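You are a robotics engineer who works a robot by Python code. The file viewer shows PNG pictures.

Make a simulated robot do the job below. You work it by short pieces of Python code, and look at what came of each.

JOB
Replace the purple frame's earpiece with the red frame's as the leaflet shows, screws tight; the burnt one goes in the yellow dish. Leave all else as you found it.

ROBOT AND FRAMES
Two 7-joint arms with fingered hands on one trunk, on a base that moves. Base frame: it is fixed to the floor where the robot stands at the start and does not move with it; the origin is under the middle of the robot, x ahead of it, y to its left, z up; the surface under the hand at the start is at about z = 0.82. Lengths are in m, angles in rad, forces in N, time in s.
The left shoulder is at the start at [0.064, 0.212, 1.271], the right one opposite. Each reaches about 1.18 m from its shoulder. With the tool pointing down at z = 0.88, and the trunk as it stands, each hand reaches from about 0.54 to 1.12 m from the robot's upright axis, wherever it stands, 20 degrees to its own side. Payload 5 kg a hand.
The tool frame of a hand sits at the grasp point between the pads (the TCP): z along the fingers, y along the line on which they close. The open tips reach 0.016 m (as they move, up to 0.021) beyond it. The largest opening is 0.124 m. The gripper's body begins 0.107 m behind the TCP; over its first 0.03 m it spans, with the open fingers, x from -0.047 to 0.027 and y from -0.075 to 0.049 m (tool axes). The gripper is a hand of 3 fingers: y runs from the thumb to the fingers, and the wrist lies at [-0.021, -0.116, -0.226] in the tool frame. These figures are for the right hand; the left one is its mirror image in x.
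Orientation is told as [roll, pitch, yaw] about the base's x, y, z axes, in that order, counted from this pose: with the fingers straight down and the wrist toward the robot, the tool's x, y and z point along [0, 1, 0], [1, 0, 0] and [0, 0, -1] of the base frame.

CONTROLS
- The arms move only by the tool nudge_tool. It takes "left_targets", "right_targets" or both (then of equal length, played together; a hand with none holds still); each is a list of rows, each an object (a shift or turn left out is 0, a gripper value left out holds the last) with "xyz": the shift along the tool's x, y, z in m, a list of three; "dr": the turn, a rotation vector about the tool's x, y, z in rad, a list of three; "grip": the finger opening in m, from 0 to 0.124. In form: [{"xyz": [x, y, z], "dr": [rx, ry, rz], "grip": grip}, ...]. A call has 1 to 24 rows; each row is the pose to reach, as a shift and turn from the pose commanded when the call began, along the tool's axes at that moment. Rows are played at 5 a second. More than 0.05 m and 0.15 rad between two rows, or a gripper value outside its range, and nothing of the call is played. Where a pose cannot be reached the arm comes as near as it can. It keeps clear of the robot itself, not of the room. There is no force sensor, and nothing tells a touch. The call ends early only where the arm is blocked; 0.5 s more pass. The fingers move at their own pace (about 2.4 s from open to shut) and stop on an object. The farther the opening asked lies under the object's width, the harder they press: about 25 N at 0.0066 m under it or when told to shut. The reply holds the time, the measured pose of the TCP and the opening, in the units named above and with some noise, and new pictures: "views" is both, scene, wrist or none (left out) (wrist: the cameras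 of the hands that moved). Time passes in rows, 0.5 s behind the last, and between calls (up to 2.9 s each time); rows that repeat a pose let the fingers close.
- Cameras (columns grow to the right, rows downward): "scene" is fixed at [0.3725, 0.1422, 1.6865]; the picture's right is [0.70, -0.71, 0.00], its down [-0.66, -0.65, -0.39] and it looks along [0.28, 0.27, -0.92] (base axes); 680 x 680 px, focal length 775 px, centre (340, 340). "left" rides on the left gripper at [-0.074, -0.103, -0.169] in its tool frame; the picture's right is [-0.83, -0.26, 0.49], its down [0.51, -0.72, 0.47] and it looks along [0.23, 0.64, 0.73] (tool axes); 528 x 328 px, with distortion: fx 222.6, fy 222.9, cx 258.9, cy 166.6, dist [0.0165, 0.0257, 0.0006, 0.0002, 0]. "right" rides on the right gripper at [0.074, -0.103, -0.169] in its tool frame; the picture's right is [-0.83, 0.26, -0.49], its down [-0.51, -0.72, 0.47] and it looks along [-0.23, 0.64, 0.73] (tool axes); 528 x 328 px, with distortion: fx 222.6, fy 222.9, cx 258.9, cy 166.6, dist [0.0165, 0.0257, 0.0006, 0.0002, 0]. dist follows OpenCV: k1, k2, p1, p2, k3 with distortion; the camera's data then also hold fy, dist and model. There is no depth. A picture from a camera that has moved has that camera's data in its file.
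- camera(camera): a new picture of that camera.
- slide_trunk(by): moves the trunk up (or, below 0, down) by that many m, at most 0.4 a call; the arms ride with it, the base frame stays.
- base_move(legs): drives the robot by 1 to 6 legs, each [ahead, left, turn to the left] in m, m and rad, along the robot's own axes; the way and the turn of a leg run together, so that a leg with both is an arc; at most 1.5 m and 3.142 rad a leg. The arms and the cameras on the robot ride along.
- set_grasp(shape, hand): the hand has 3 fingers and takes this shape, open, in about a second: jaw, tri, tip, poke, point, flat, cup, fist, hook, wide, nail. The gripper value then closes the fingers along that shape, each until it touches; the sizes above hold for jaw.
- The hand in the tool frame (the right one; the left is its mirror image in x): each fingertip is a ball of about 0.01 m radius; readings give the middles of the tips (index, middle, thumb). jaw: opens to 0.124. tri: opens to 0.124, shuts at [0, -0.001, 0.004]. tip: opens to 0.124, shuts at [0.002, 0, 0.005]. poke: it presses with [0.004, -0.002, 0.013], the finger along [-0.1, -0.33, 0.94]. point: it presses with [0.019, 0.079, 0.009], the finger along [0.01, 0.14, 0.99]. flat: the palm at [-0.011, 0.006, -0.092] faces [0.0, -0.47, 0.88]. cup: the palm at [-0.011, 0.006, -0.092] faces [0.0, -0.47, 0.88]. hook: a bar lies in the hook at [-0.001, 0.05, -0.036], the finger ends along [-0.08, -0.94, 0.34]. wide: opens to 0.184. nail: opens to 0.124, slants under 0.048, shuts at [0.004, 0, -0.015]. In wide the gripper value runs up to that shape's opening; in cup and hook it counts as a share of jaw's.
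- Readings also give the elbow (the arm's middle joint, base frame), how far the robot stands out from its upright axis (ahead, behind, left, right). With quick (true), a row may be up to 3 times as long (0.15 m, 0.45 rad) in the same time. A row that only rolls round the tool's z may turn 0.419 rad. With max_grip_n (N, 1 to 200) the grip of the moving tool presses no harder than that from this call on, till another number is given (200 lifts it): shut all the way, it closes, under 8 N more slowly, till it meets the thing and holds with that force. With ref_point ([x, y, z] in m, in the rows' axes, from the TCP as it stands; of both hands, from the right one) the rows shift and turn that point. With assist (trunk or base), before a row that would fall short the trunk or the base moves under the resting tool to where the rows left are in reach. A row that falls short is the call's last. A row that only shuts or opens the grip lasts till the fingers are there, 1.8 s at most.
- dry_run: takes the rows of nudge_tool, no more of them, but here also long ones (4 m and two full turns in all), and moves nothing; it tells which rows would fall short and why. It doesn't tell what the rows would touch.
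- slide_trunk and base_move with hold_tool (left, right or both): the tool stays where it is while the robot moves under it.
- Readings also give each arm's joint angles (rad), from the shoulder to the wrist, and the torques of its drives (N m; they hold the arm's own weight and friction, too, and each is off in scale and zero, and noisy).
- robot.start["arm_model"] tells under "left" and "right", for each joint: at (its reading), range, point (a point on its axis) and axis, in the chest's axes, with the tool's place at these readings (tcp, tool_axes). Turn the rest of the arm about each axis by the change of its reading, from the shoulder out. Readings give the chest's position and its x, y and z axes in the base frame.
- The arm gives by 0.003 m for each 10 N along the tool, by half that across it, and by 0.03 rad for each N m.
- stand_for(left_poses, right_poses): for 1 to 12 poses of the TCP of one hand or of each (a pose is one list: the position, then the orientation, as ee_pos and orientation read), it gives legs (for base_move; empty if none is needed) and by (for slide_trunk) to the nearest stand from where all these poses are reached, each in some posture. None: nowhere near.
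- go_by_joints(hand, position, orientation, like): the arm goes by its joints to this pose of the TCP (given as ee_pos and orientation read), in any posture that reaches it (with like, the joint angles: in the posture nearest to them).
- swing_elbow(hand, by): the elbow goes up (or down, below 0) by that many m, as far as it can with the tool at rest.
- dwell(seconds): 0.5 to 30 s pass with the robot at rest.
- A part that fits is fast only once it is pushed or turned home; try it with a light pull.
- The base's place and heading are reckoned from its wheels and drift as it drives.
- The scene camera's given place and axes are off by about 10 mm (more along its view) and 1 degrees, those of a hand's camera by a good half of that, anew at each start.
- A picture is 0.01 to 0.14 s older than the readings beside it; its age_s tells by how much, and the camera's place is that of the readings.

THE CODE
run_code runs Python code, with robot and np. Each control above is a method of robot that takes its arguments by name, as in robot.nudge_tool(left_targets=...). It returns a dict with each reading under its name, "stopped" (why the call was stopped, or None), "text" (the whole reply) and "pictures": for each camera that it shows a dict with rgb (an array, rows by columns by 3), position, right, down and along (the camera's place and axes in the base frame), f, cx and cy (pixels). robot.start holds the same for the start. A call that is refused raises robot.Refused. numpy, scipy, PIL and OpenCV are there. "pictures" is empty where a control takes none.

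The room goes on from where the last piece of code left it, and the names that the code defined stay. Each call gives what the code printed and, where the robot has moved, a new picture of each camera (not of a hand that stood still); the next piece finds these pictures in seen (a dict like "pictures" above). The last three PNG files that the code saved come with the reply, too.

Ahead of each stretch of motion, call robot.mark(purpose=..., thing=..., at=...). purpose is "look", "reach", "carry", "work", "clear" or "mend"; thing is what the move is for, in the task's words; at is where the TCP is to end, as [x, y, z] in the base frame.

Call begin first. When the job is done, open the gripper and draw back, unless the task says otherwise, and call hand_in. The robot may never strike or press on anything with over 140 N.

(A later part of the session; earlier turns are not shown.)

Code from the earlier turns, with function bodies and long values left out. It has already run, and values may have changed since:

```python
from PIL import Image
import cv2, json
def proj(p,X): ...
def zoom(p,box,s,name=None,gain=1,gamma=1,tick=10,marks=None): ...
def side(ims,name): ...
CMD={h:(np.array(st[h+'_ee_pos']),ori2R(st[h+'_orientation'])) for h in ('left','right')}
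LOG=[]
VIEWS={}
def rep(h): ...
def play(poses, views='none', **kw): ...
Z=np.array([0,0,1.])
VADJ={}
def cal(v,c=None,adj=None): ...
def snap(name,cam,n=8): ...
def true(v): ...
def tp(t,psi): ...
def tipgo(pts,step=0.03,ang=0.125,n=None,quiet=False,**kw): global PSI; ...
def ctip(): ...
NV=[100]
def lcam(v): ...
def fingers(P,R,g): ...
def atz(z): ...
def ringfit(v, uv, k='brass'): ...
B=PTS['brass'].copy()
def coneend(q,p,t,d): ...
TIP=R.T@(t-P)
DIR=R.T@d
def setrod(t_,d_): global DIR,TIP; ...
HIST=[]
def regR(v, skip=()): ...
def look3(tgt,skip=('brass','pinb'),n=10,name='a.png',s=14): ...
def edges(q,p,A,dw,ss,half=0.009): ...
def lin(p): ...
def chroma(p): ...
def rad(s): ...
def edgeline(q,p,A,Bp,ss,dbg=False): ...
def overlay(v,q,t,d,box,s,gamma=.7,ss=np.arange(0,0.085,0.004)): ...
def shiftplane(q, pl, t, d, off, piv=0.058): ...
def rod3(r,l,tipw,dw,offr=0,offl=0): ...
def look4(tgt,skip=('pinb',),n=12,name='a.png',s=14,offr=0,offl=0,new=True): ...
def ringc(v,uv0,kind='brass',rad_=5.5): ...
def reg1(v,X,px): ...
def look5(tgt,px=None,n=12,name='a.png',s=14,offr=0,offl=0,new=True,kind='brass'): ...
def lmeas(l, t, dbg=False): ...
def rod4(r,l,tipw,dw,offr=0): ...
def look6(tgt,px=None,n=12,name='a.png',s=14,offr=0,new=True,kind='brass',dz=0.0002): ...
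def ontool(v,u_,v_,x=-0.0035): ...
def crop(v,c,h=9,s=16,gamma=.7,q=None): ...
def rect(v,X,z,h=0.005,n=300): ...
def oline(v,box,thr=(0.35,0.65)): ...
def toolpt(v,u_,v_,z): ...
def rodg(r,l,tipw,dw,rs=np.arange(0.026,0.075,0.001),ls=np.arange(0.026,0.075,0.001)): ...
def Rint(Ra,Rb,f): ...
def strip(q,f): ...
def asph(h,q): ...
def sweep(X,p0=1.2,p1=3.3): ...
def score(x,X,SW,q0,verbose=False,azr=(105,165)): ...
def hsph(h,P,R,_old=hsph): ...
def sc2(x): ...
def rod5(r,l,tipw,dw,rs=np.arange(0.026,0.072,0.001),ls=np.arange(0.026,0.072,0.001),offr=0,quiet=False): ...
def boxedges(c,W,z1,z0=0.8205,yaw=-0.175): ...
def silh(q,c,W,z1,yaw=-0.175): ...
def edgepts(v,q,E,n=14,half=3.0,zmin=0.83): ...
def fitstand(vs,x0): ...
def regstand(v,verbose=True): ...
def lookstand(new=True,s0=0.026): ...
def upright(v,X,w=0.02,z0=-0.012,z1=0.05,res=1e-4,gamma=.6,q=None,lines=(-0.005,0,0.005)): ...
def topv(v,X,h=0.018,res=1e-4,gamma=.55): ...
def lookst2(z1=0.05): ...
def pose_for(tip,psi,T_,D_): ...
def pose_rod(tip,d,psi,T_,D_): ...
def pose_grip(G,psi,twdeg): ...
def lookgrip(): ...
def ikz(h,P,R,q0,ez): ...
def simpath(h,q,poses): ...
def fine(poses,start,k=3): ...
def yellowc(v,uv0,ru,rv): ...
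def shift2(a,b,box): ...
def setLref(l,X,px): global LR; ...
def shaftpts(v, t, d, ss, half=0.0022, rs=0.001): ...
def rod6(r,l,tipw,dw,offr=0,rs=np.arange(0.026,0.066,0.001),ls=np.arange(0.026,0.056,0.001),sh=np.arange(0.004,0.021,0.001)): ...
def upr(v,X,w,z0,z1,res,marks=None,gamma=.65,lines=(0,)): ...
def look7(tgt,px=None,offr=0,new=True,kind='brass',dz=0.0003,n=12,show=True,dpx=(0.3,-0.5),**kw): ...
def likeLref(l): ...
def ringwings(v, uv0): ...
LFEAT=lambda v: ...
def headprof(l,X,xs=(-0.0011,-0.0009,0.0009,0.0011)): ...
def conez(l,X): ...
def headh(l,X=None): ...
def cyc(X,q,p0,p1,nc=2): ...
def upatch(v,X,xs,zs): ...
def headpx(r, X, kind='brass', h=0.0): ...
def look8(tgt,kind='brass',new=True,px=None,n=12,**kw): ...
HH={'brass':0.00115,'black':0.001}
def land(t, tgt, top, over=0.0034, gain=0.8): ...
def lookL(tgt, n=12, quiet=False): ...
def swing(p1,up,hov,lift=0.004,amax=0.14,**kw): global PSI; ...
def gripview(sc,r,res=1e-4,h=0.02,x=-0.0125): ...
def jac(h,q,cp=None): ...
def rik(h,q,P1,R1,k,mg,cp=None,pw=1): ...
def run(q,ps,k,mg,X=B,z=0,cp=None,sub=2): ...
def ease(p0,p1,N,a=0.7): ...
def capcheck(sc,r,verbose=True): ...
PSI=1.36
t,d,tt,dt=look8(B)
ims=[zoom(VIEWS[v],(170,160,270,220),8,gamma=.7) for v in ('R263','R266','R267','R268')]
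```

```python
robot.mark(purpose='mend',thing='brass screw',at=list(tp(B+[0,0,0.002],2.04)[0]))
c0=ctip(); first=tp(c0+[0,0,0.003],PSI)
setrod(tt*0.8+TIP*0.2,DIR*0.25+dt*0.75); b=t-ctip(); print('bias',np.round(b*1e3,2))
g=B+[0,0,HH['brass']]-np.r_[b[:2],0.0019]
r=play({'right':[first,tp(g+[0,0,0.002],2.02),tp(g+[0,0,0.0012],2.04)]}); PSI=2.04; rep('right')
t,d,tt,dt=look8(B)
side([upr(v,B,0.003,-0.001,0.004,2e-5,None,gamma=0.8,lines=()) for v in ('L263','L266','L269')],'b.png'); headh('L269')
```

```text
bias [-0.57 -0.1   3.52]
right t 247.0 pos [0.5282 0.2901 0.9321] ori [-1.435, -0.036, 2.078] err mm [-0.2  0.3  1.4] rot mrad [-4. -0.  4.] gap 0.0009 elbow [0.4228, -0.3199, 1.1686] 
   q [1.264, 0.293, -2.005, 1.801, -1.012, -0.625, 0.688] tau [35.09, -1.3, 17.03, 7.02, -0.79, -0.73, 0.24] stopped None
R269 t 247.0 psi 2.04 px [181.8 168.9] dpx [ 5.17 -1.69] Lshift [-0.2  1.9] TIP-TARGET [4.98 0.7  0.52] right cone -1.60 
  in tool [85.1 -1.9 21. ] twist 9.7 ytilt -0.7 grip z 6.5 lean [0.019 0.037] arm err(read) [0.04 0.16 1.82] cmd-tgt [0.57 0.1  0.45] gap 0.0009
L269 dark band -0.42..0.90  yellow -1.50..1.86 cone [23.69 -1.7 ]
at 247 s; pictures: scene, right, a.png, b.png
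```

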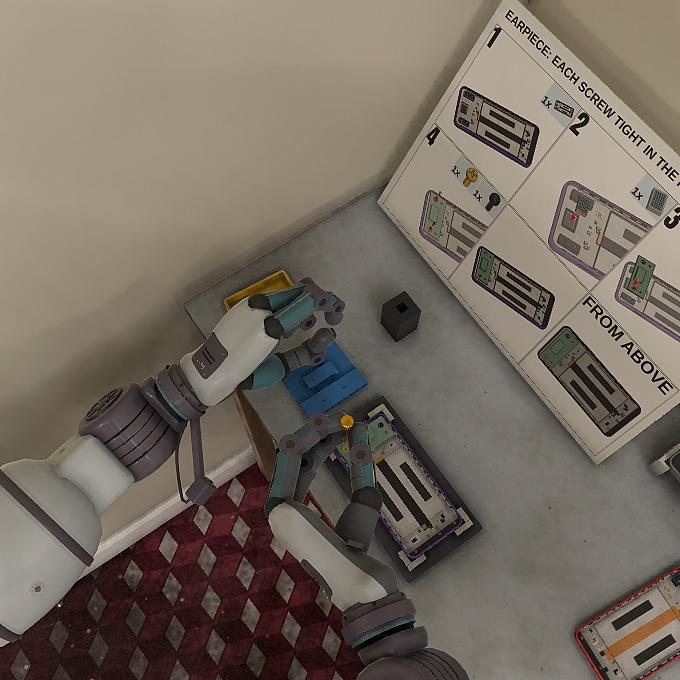

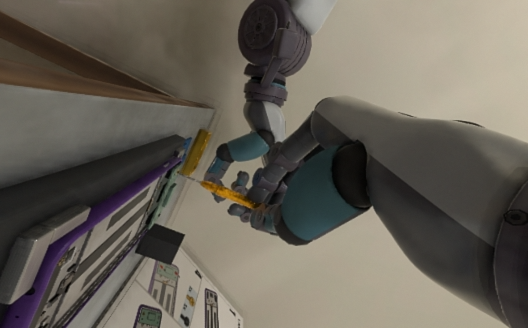

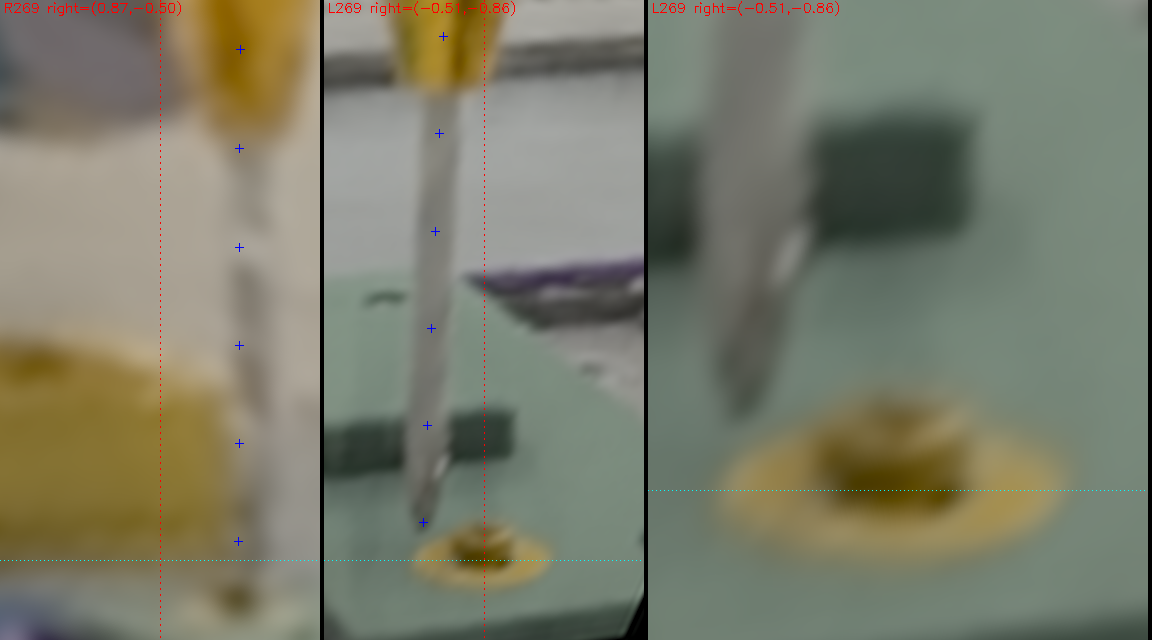

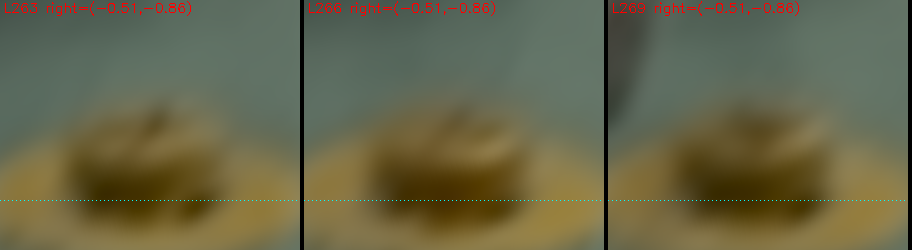

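```python
def headpx2(r,X,kind='brass',h=0.0005,rng=0.0022):
    # the head is a small dark spot on a light ring
    xs=np.arange(-0.008,0.008,1e-4); zs=np.arange(-0.004,0.005,1e-4); I,n=upatch(r,X,xs,zs)
    Y=I[...,2] if kind=='brass' else I.mean(2); Y=np.log(Y+10)
    G=cv2.GaussianBlur(Y,(0,0),sigmaX=7,sigmaY=3); sh=22
    D=np.minimum(np.roll(G,sh,1),np.roll(G,-sh,1))*0.6+0.2*(np.roll(G,sh,1)+np.roll(G,-sh,1))-G+0.5*(np.roll(G,12,0)-G)
    D[:,np.abs(xs)>rng]=-9; D[np.abs(zs-h)>0.0015]=-9; i,j=np.unravel_index(D.argmax(),D.shape)
    return proj(cal(r),X+xs[j]*n+(zs[i]-h+0.0003)*Z),(xs[j],zs[i],D[i,j])
ims=[]
for v in ('R253','R254','R255','R259','R260','R263','R264','R266','R267','R268','R269'):
    old=VADJ[v].copy(); VADJ[v]=np.zeros(6); p,(x_,z_,s_)=headpx2(v,B); print(v,'x %.2f z %.2f s %.2f'%(x_*1e3,z_*1e3,s_))
    im=upr(v,B,0.006,-0.004,0.008,5e-5,None); cv2.drawMarker(im,(int((x_+0.006)/5e-5),int((0.008-z_)/5e-5)),(255,0,0),cv2.MARKER_CROSS,9,1); ims.append(im); VADJ[v]=old
ims.append(ims[-1]*0)
Image.fromarray(np.vstack([np.hstack(ims[:6]),np.hstack(ims[6:])])).save('b.png')
HIST.pop(); VADJ['R269']=np.zeros(6); t,d,tt,dt=look8(B,new=False,px=headpx2('R269',B)[0])
```

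```text
R253 x -0.30 z -0.50 s 0.45
R254 x -0.50 z 0.40 s 0.98
R255 x 0.50 z 0.30 s 0.77
R259 x -0.60 z 0.60 s 0.92
R260 x -0.10 z -0.40 s 0.80
R263 x -0.00 z -0.20 s 0.89
R264 x -0.00 z -0.00 s 0.61
R266 x -0.30 z 0.20 s 0.50
R267 x -0.30 z 0.20 s 0.65
R268 x 1.20 z 0.30 s 0.53
R269 x 0.40 z 1.20 s 0.91
R269 t 247.0 psi 2.04 px [177.5 171.5] dpx [0.83 0.83] Lshift [-0.2  1.9] TIP-TARGET [1.84 2.54 1.17] right cone +0.20 
  in tool [86.9 -2.2 21. ] twist 9.8 ytilt -0.7 grip z 6.0 lean [0.019 0.038] arm err(read) [0.04 0.16 1.82] cmd-tgt [0.57 0.1  0.45] gap 0.0009
at 247 s; pictures: b.png, a.png
```

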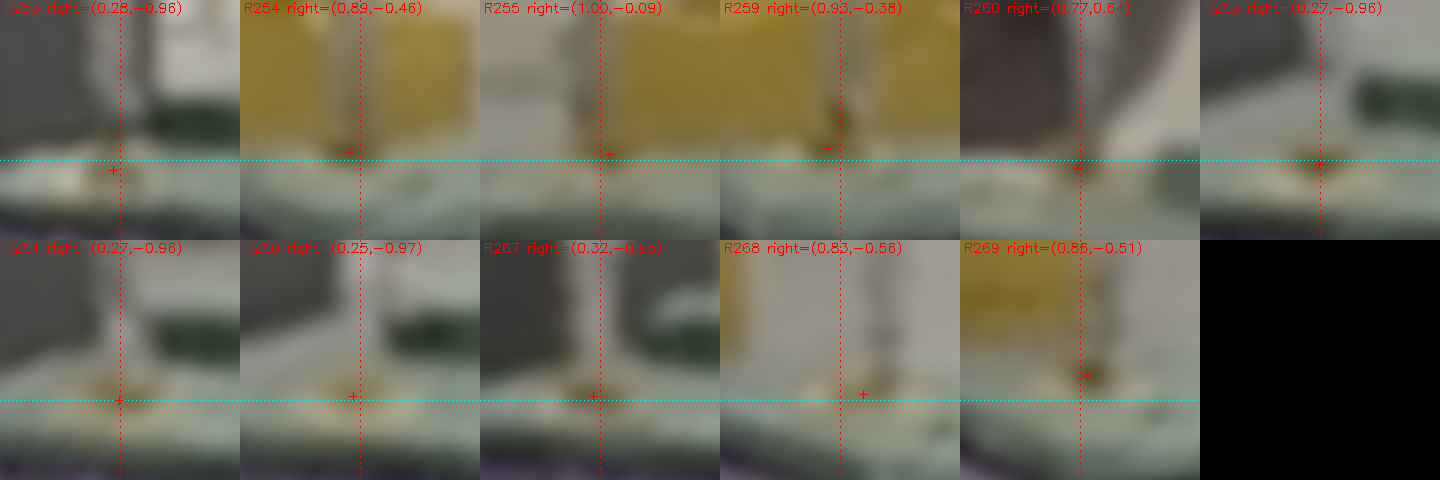

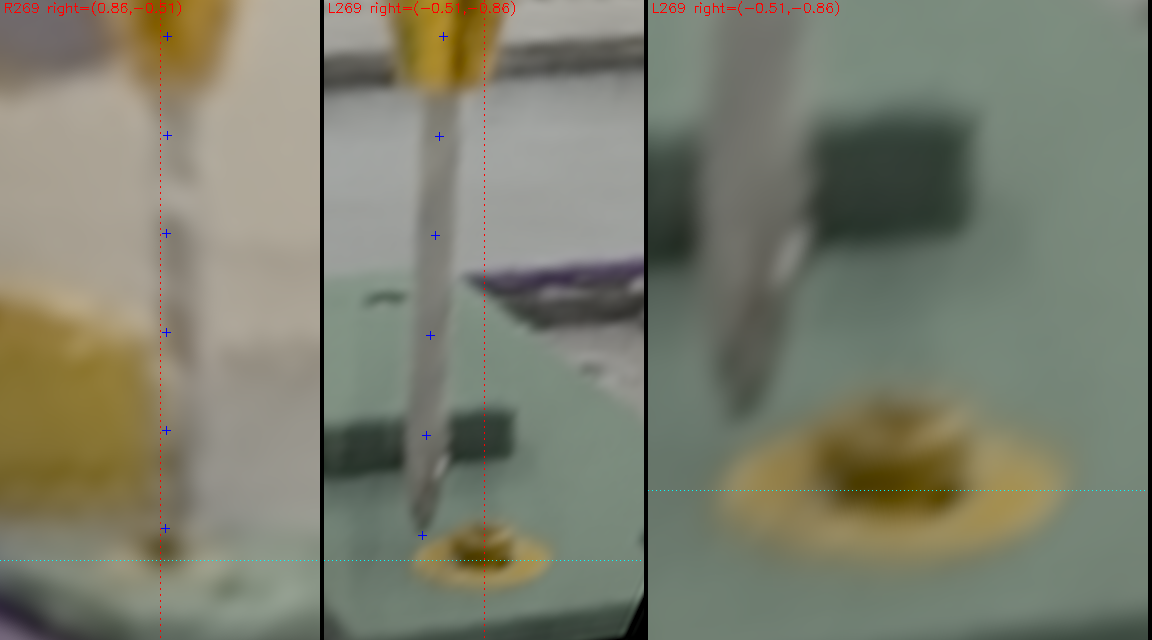

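```python
snap('S269','scene',12)
P,R=true('R269'); W=P+np.array(VIEWS['R269']['tips'])@R.T; rodp=np.array([t-s*d for s in (0.075,0.087,0.099,0.113)])
a=zoom(VIEWS['L269'],(0,0,528,328),2,gamma=.7,tick=50,marks=proj(cal('L269'),np.vstack([W,rodp])))
b_=zoom(VIEWS['S269'],(300,390,390,470),8,gamma=.7,marks=proj(cal('S269'),np.vstack([W,rodp])))
c_=zoom(VIEWS['R269'],(225,165,305,245),8,gamma=.55,marks=proj(cal('R269'),np.vstack([W,rodp])))
Image.fromarray(a).save('a.png'); side([b_,c_],'b.png')
```

```text
at 247 s; pictures: a.png, b.png
```

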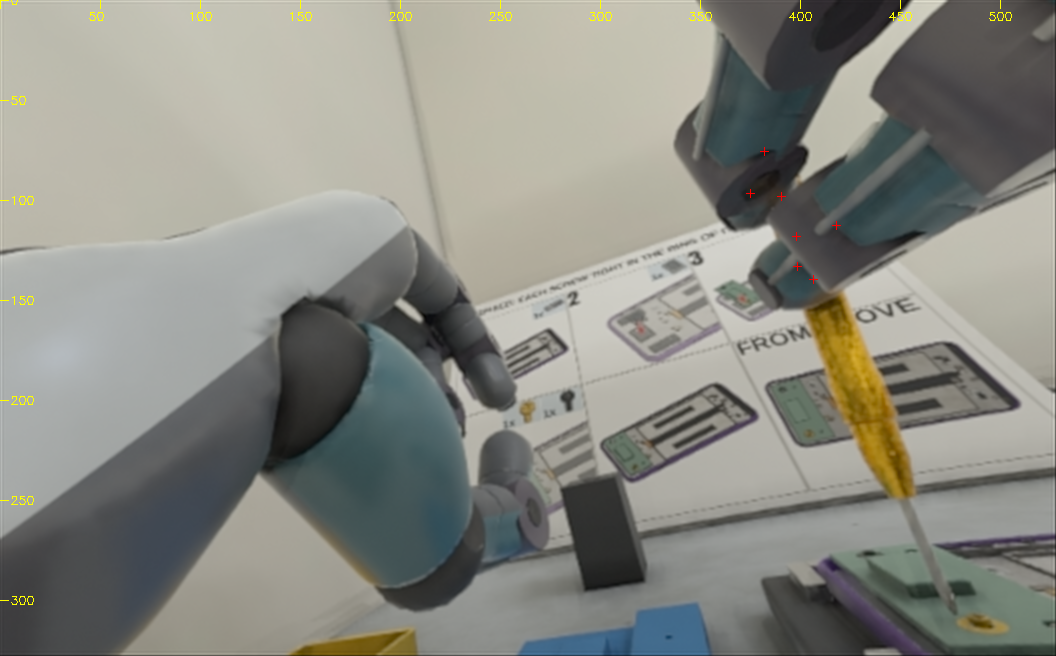

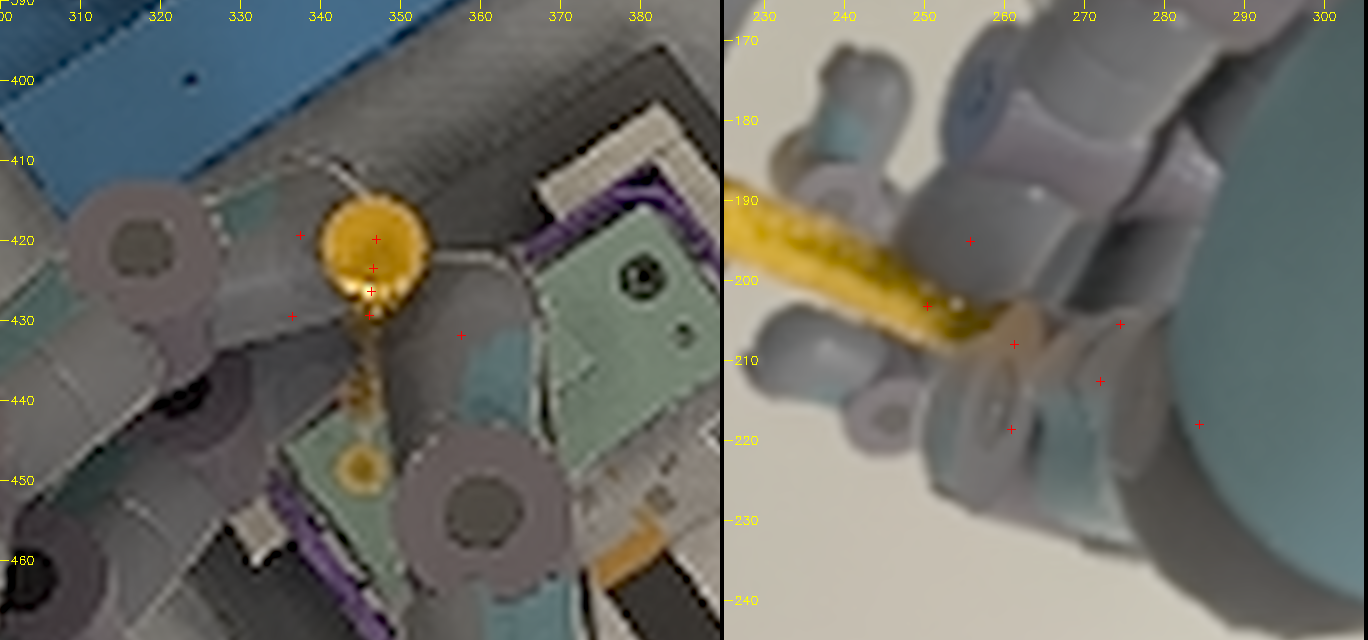

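```python
def Dof(tw,yt): 
    v=np.array([0,np.sin(np.radians(yt)),np.sin(np.radians(tw))]); v[0]=np.sqrt(1-v@v); return v
def look9(tgt,kind='brass',new=True,n=12,**kw):
    if new: NV[0]+=1; snap('R%d'%(NV[0]+100),'right',n); snap('L%d'%(NV[0]+100),'left',n)
    r='R%d'%(NV[0]+100); VADJ[r]=np.zeros(6)
    return look8(tgt,kind,new=False,px=headpx2(r,tgt,kind)[0],**kw)
robot.mark(purpose='mend',thing='brass screw',at=list(tp(B+[0,0,0.002],2.08)[0]))
first=tp(ctip()+[0,0,0.0025],PSI)
setrod(tt,Dof(8.0,-1.0)); b=t-ctip(); print('bias',np.round(b*1e3,2))
g=B+[0,0,HH['brass']]-np.r_[b[:2],0.0012]
r=play({'right':[first,tp(g+[0,0,0.0025],2.05),tp(g+[0,0,0.0018],2.065),tp(g+[0,0,0.0012],2.08)]},max_grip_n=10); PSI=2.08; rep('right')
t,d,tt,dt=look9(B)
```

```text
bias [-0.36  0.28  1.13]
right t 248.2 pos [0.5275 0.2904 0.9337] ori [-1.425, -0.019, 2.096] err mm [1.3 1.4 1.8] rot mrad [-2.  6.  1.] gap 0.0016 elbow [0.4271, -0.3213, 1.1745] 
   q [1.278, 0.298, -2.009, 1.812, -0.995, -0.602, 0.672] tau [35.93, -2.01, 16.69, 7.18, -0.65, -0.86, 0.16] stopped None
R270 t 248.2 psi 2.08 px [176.1 170.4] dpx [0.81 0.35] Lshift [-0.1  2. ] TIP-TARGET [1.9  2.1  3.12] right cone +0.20 
  in tool [86.7 -1.  23.1] twist 10.8 ytilt -0.0 grip z 6.6 lean [0.029 0.039] arm err(read) [0.36 0.32 2.48] cmd-tgt [ 0.36 -0.28  1.15] gap 0.0016
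at 248 s; pictures: scene, a.png
```

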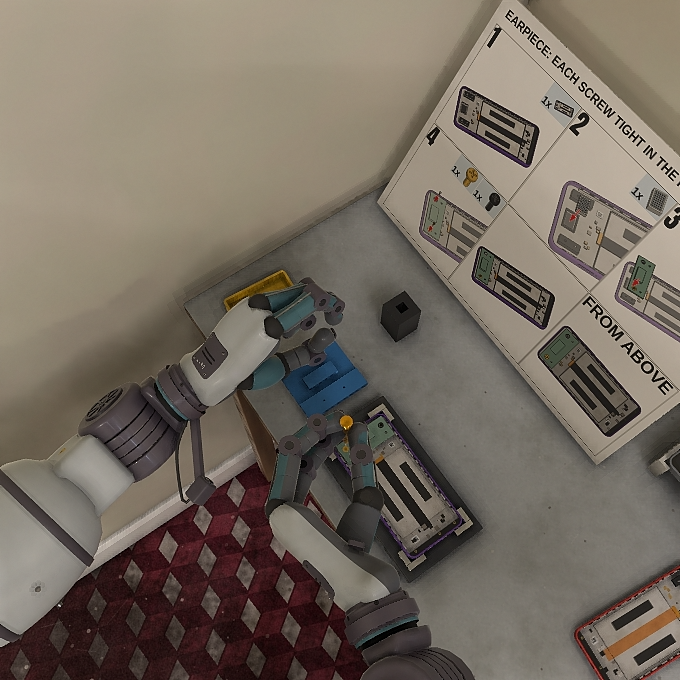

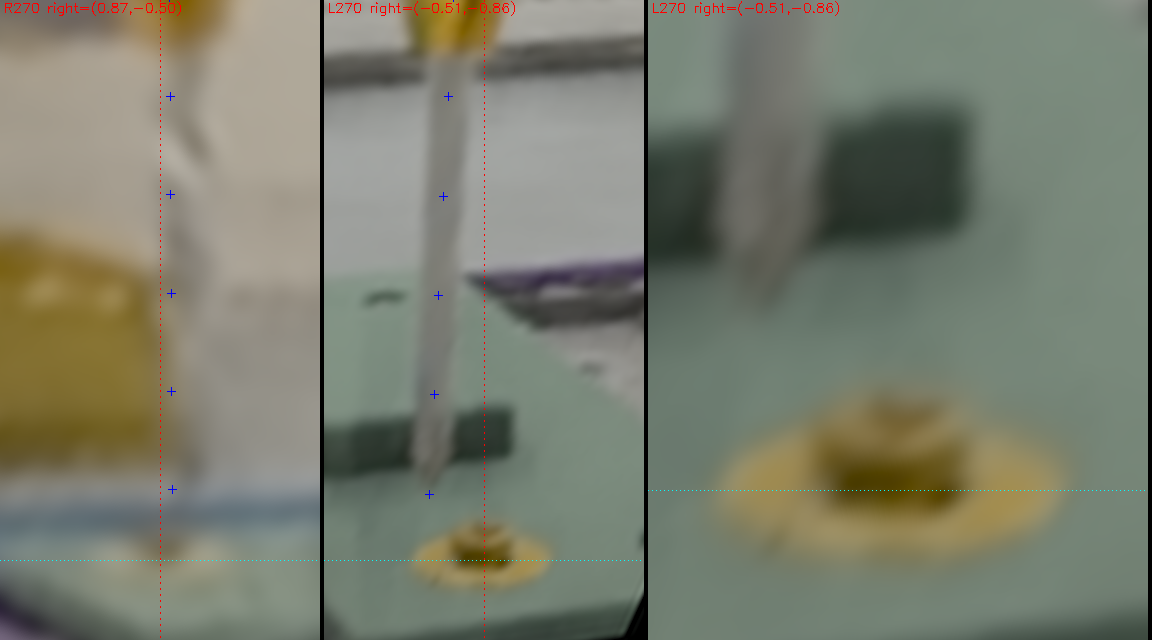

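```python
snap('S270','scene',12)
ims=[]
for k in (268,269,270):
    P,R=true('R%d'%k); X=np.array([P+R@np.array(x) for x in ([0.0129,0.0073,0.0048],[0.026,0,0.009],[0.045,-0.001,0.012],[0.064,-0.002,0.015],[0.0868,-0.002,0.019],[0.0129,0.025,-0.008])])
    ims.append(zoom(VIEWS['L%d'%k],(365,100,505,325),3.6,gamma=.7,tick=20,marks=proj(cal('L%d'%k),X)))
side(ims,'a.png')
ims=[]
for k in (269,270):
    P,R=true('R%d'%k); X=np.array([P+R@np.array(x) for x in ([-0.0122,0.0084,0.0035],[0.0007,-0.0138,0.0034],[-0.026,0,0.002])])
    ims.append(zoom(VIEWS['S%d'%k],(305,400,380,470),9,gamma=.7,marks=proj(cal('S%d'%k),X))); capcheck('S%d'%k,'R%d'%k)
side(ims,'b.png')
print([ (k,np.round(np.array(VIEWS['R%d'%k]['tips'])*1e3,1).tolist()) for k in (268,269,270)])
```

```text
S269 cap - mean of hubs (y,z) [1.13 9.14] hubs [26.1 -7.7] [-30.2 -10.2]
S270 cap - mean of hubs (y,z) [1.07 8.99] hubs [26.8 -7.4] [-30.1  -9.9]
[(268, [[11.6, 7.9, 4.7], [-11.9, 8.7, 5.2], [-0.3, -13.5, 3.2]]), (269, [[11.6, 7.9, 4.7], [-11.9, 8.7, 5.2], [-0.3, -13.5, 3.2]]), (270, [[11.6, 7.9, 4.7], [-11.9, 8.7, 5.2], [-0.3, -13.5, 3.2]])]
at 248 s; pictures: a.png, b.png
```

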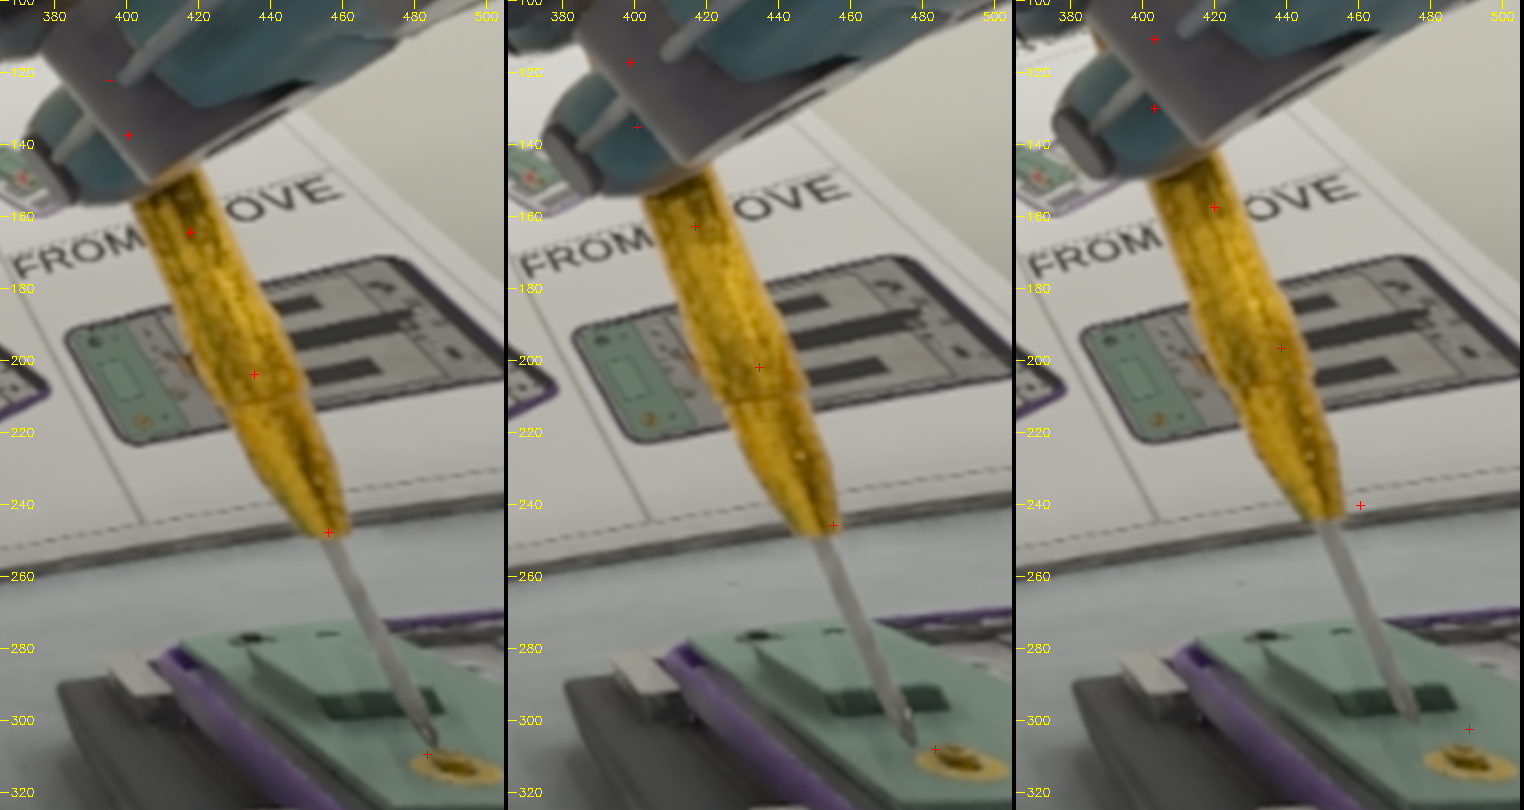

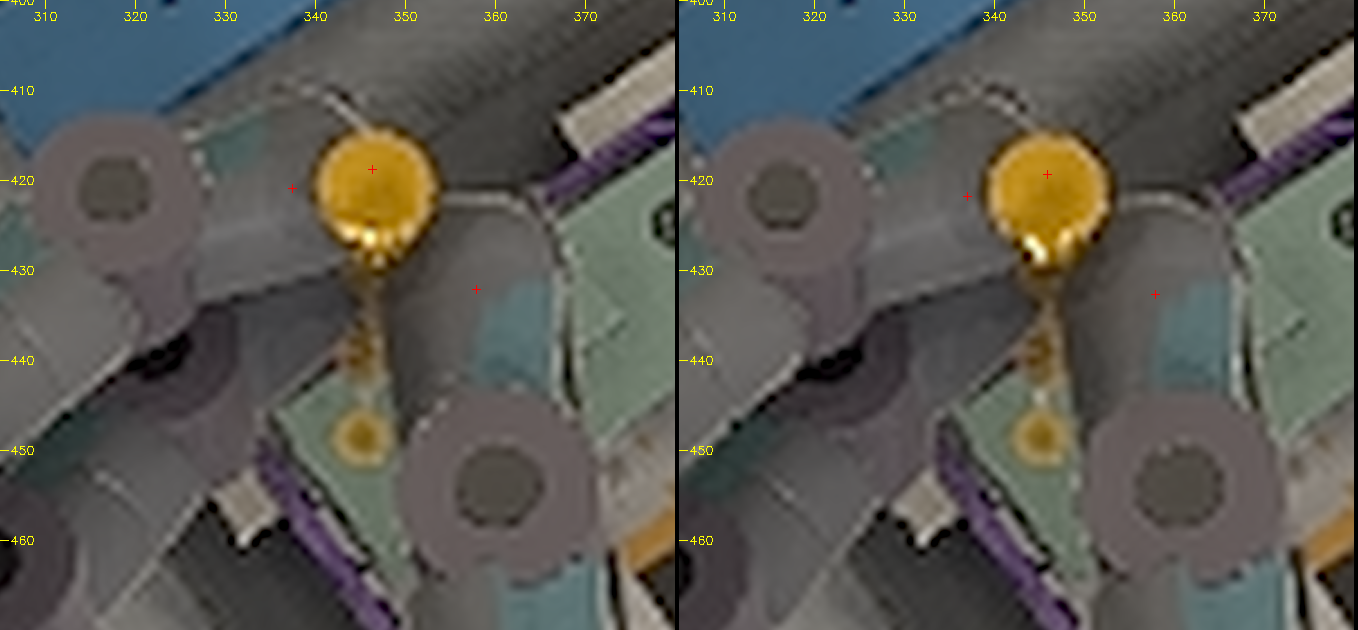

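```python
robot.mark(purpose='work',thing='brass screw',at=list(tp(B+[0,0,0.001],2.13)[0]))
TIPold=TIP.copy(); zt=CMD['right'][1][:,2]*[1,1,0]
setrod(tt,DIR); b=t-ctip(); print('bias',np.round(b*1e3,2))
g=B+[0,0,HH['brass']]-b-0.0007*zt
r=play({'right':[tp(g+[0,0,0.0012],2.095),tp(g+[0,0,-0.0002],2.11),tp(g+[0,0,-0.0017],2.125)]}); PSI=2.125; rep('right')
t,d,tt,dt=look9(B)
```

```text
bias [0.31 0.25 1.98]
right t 249.0 pos [0.5258 0.2863 0.9315] ori [-1.428, -0.016, 2.142] err mm [1.9 0.1 3.3] rot mrad [-3.  2.  2.] gap 0.0014 elbow [0.4236, -0.3305, 1.1777] 
   q [1.279, 0.314, -2.009, 1.801, -1.079, -0.55, 0.742] tau [33.88, -0.46, 15.14, 5.75, -0.19, -0.52, 0.41] stopped None
R271 t 249.0 psi 2.12 px [178.9 171.7] dpx [0.4  0.41] Lshift [0.9 2.5] TIP-TARGET [-0.16 -1.76  1.25] right cone -0.10 
  in tool [86.4 -1.5 22.3] twist 10.0 ytilt -1.0 grip z 7.1 lean [0.026 0.018] arm err(read) [ 1.34 -0.34  3.58] cmd-tgt [-0.91 -0.59 -2.53] gap 0.0014
at 249 s; pictures: scene, right, a.png
```

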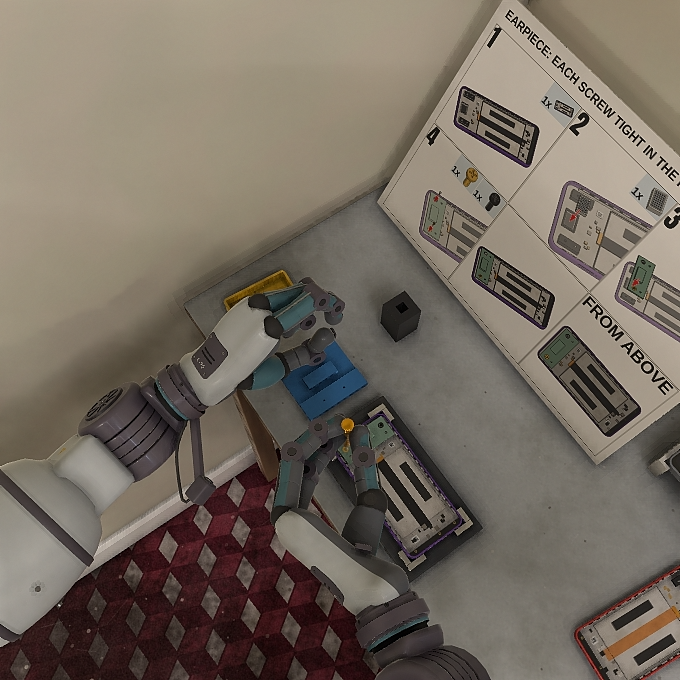

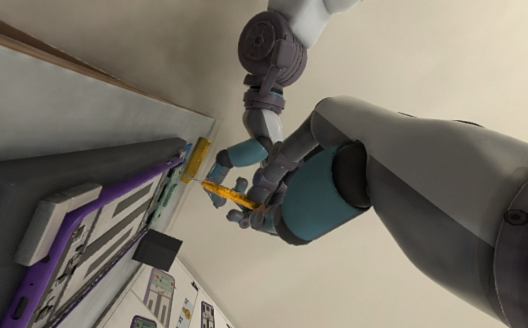

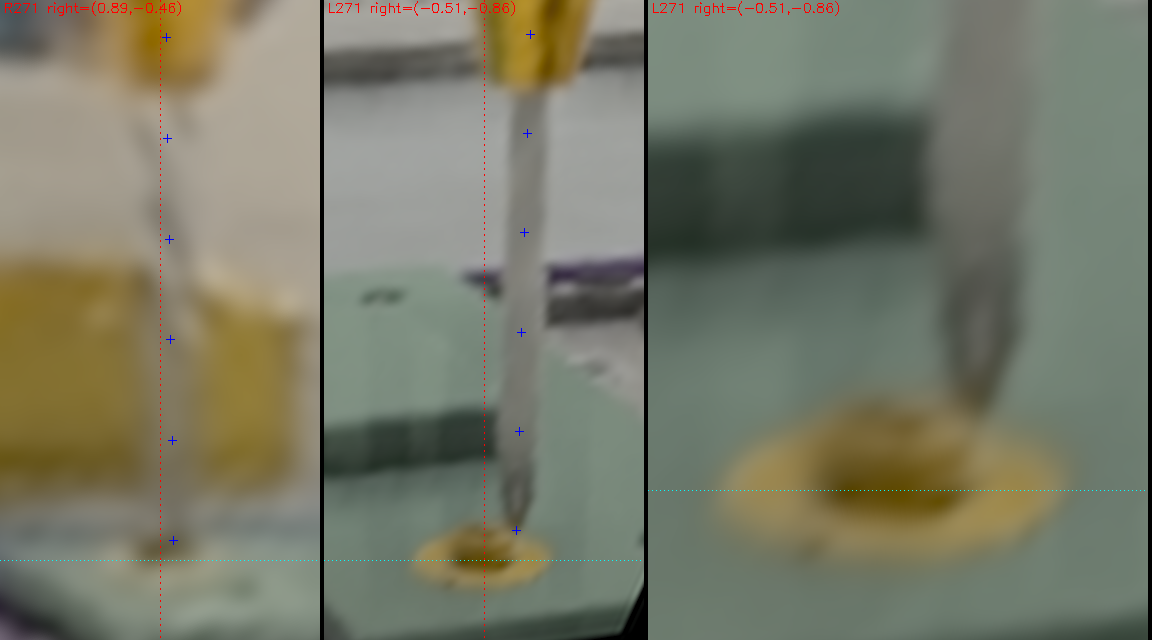

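```python
c0=ctip(); e=np.array([0.0013,0.0027,0])
rows=[(c0+e*f,PSI+0.12*f) for f in (0.2,0.4,0.6,0.8,1.0)]
r=play({'right':[tp(*x) for x in rows]}); PSI=rows[-1][1]; rep('right')
t,d,tt,dt=look9(B)
```

```text
right t 250.6 pos [0.5268 0.2887 0.9313] ori [-1.432, -0.017, 2.265] err mm [0.7 0.8 3.1] rot mrad [ 0. -1.  5.] gap 0.0002 elbow [0.4172, -0.3415, 1.1751] 
   q [1.267, 0.34, -1.969, 1.758, -1.37, -0.405, 0.997] tau [34.55, -0.4, 15.96, 4.99, 0.26, -0.25, 0.44] stopped None
R272 t 250.6 psi 2.25 px [178.5 172.4] dpx [0.5  0.22] Lshift [-1.   2.9] TIP-TARGET [ 0.52 -1.79  1.12] right cone +0.30 
  in tool [86.4 -4.2 20. ] twist 8.7 ytilt -2.7 grip z 6.8 lean [ 0.029 -0.013] arm err(read) [0.44 0.55 3.15] cmd-tgt [ 0.39  2.11 -2.53] gap 0.0002
at 251 s; pictures: scene, right, a.png
```

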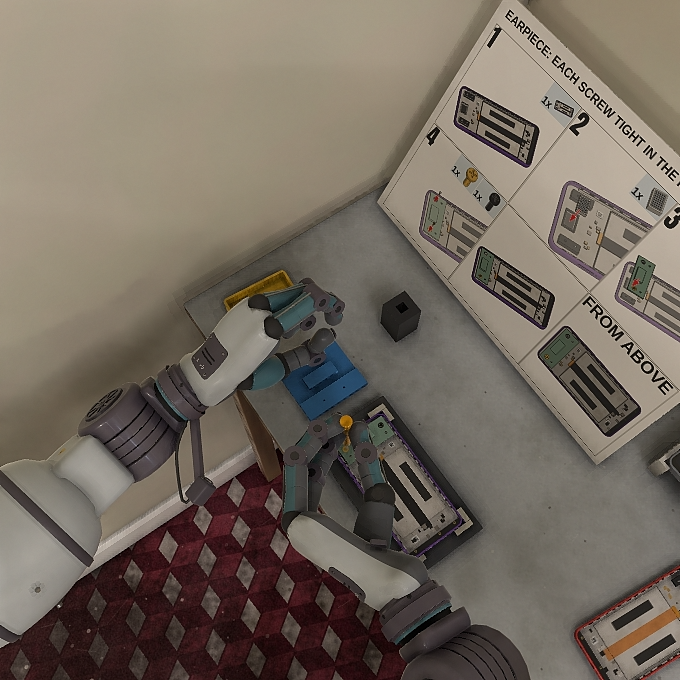

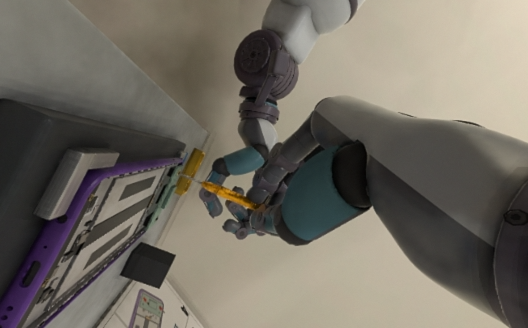

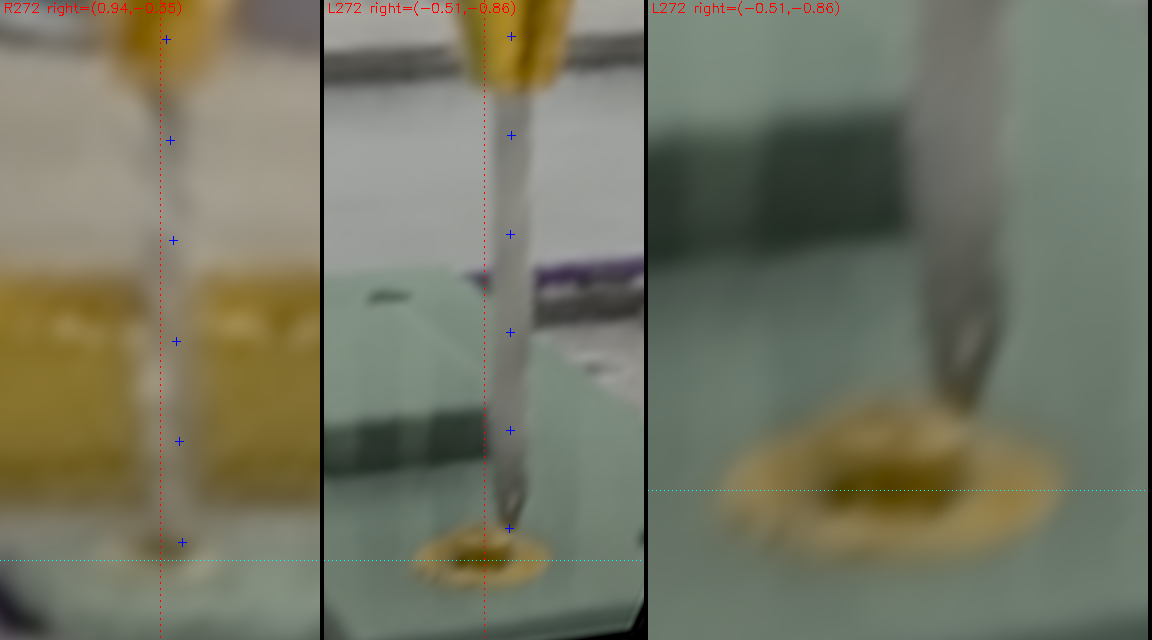

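```python
def stroke(p1,c1,T1=None,D1=None,ang=0.06,quiet=False,**kw):
    # turn to p1 while the commanded tip goes to c1 and the driver's assumed place in the hand to T1,D1
    global PSI,TIP,DIR
    T1=TIP.copy() if T1 is None else np.array(T1); D1=DIR.copy() if D1 is None else np.array(D1)
    p0=PSI; T0,D0=TIP.copy(),DIR.copy(); c0=ctip()
    N=int(np.ceil(abs(p1-p0)/ang*1.1)); u=np.arange(1,N+1)/N; w=np.minimum(1,np.minimum(np.arange(1,N+1)/2.5,(N-np.arange(N))/2.5)); f=np.cumsum(w)/w.sum(); rows=[]
    for x in f:
        setrod(T0+(T1-T0)*x,D0+(D1-D0)*x); rows.append(tp(c0+(c1-c0)*x,p0+(p1-p0)*x))
    assert N<=24,N
    r=play({'right':rows},**kw); PSI=p1
    if not quiet: rep('right')
    return r
# take the driver's present place in the hand as the start
setrod([0.0864,-0.0037,0.020],DIR); print(np.round((ctip()-B)*1e3,2))
robot.mark(purpose='work',thing='brass screw',at=list(tp(B,3.28)[0]))
r=stroke(3.28,B+[0.0004,-0.0012,-0.0027],[0.086,-0.0015,0.0178],Dof(7.5,-1.0),ang=0.05)
t,d,tt,dt=look9(B)
```

```text
[-0.23 -1.96 -1.86]
right t 255.7 pos [0.5354 0.2852 0.9285] ori [-1.438, -0.015, -2.98] err mm [ 0.3 -0.4  1.9] rot mrad [-1. -3.  8.] gap 0.0 elbow [0.4678, -0.17, 1.2662] 
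   q [1.513, -0.037, -2.356, 0.981, -2.786, -1.393, 2.501] tau [45.72, -2.01, 13.28, -4.14, 1.62, -1.13, 0.22] stopped None
R273 t 255.7 psi 3.28 px [181.9 171.1] dpx [0.75 0.22] Lshift [-0.8  1. ] TIP-TARGET [-1.36 10.45 -0.72] right cone -0.50 
  in tool [84.7 -0.5 30.3] twist 13.7 ytilt -0.9 grip z 9.6 lean [-0.017  0.105] arm err(read) [ 1.09 -0.57  2.69] cmd-tgt [ 0.4 -1.2 -2.7] gap 0.0
at 256 s; pictures: scene, right, a.png
```

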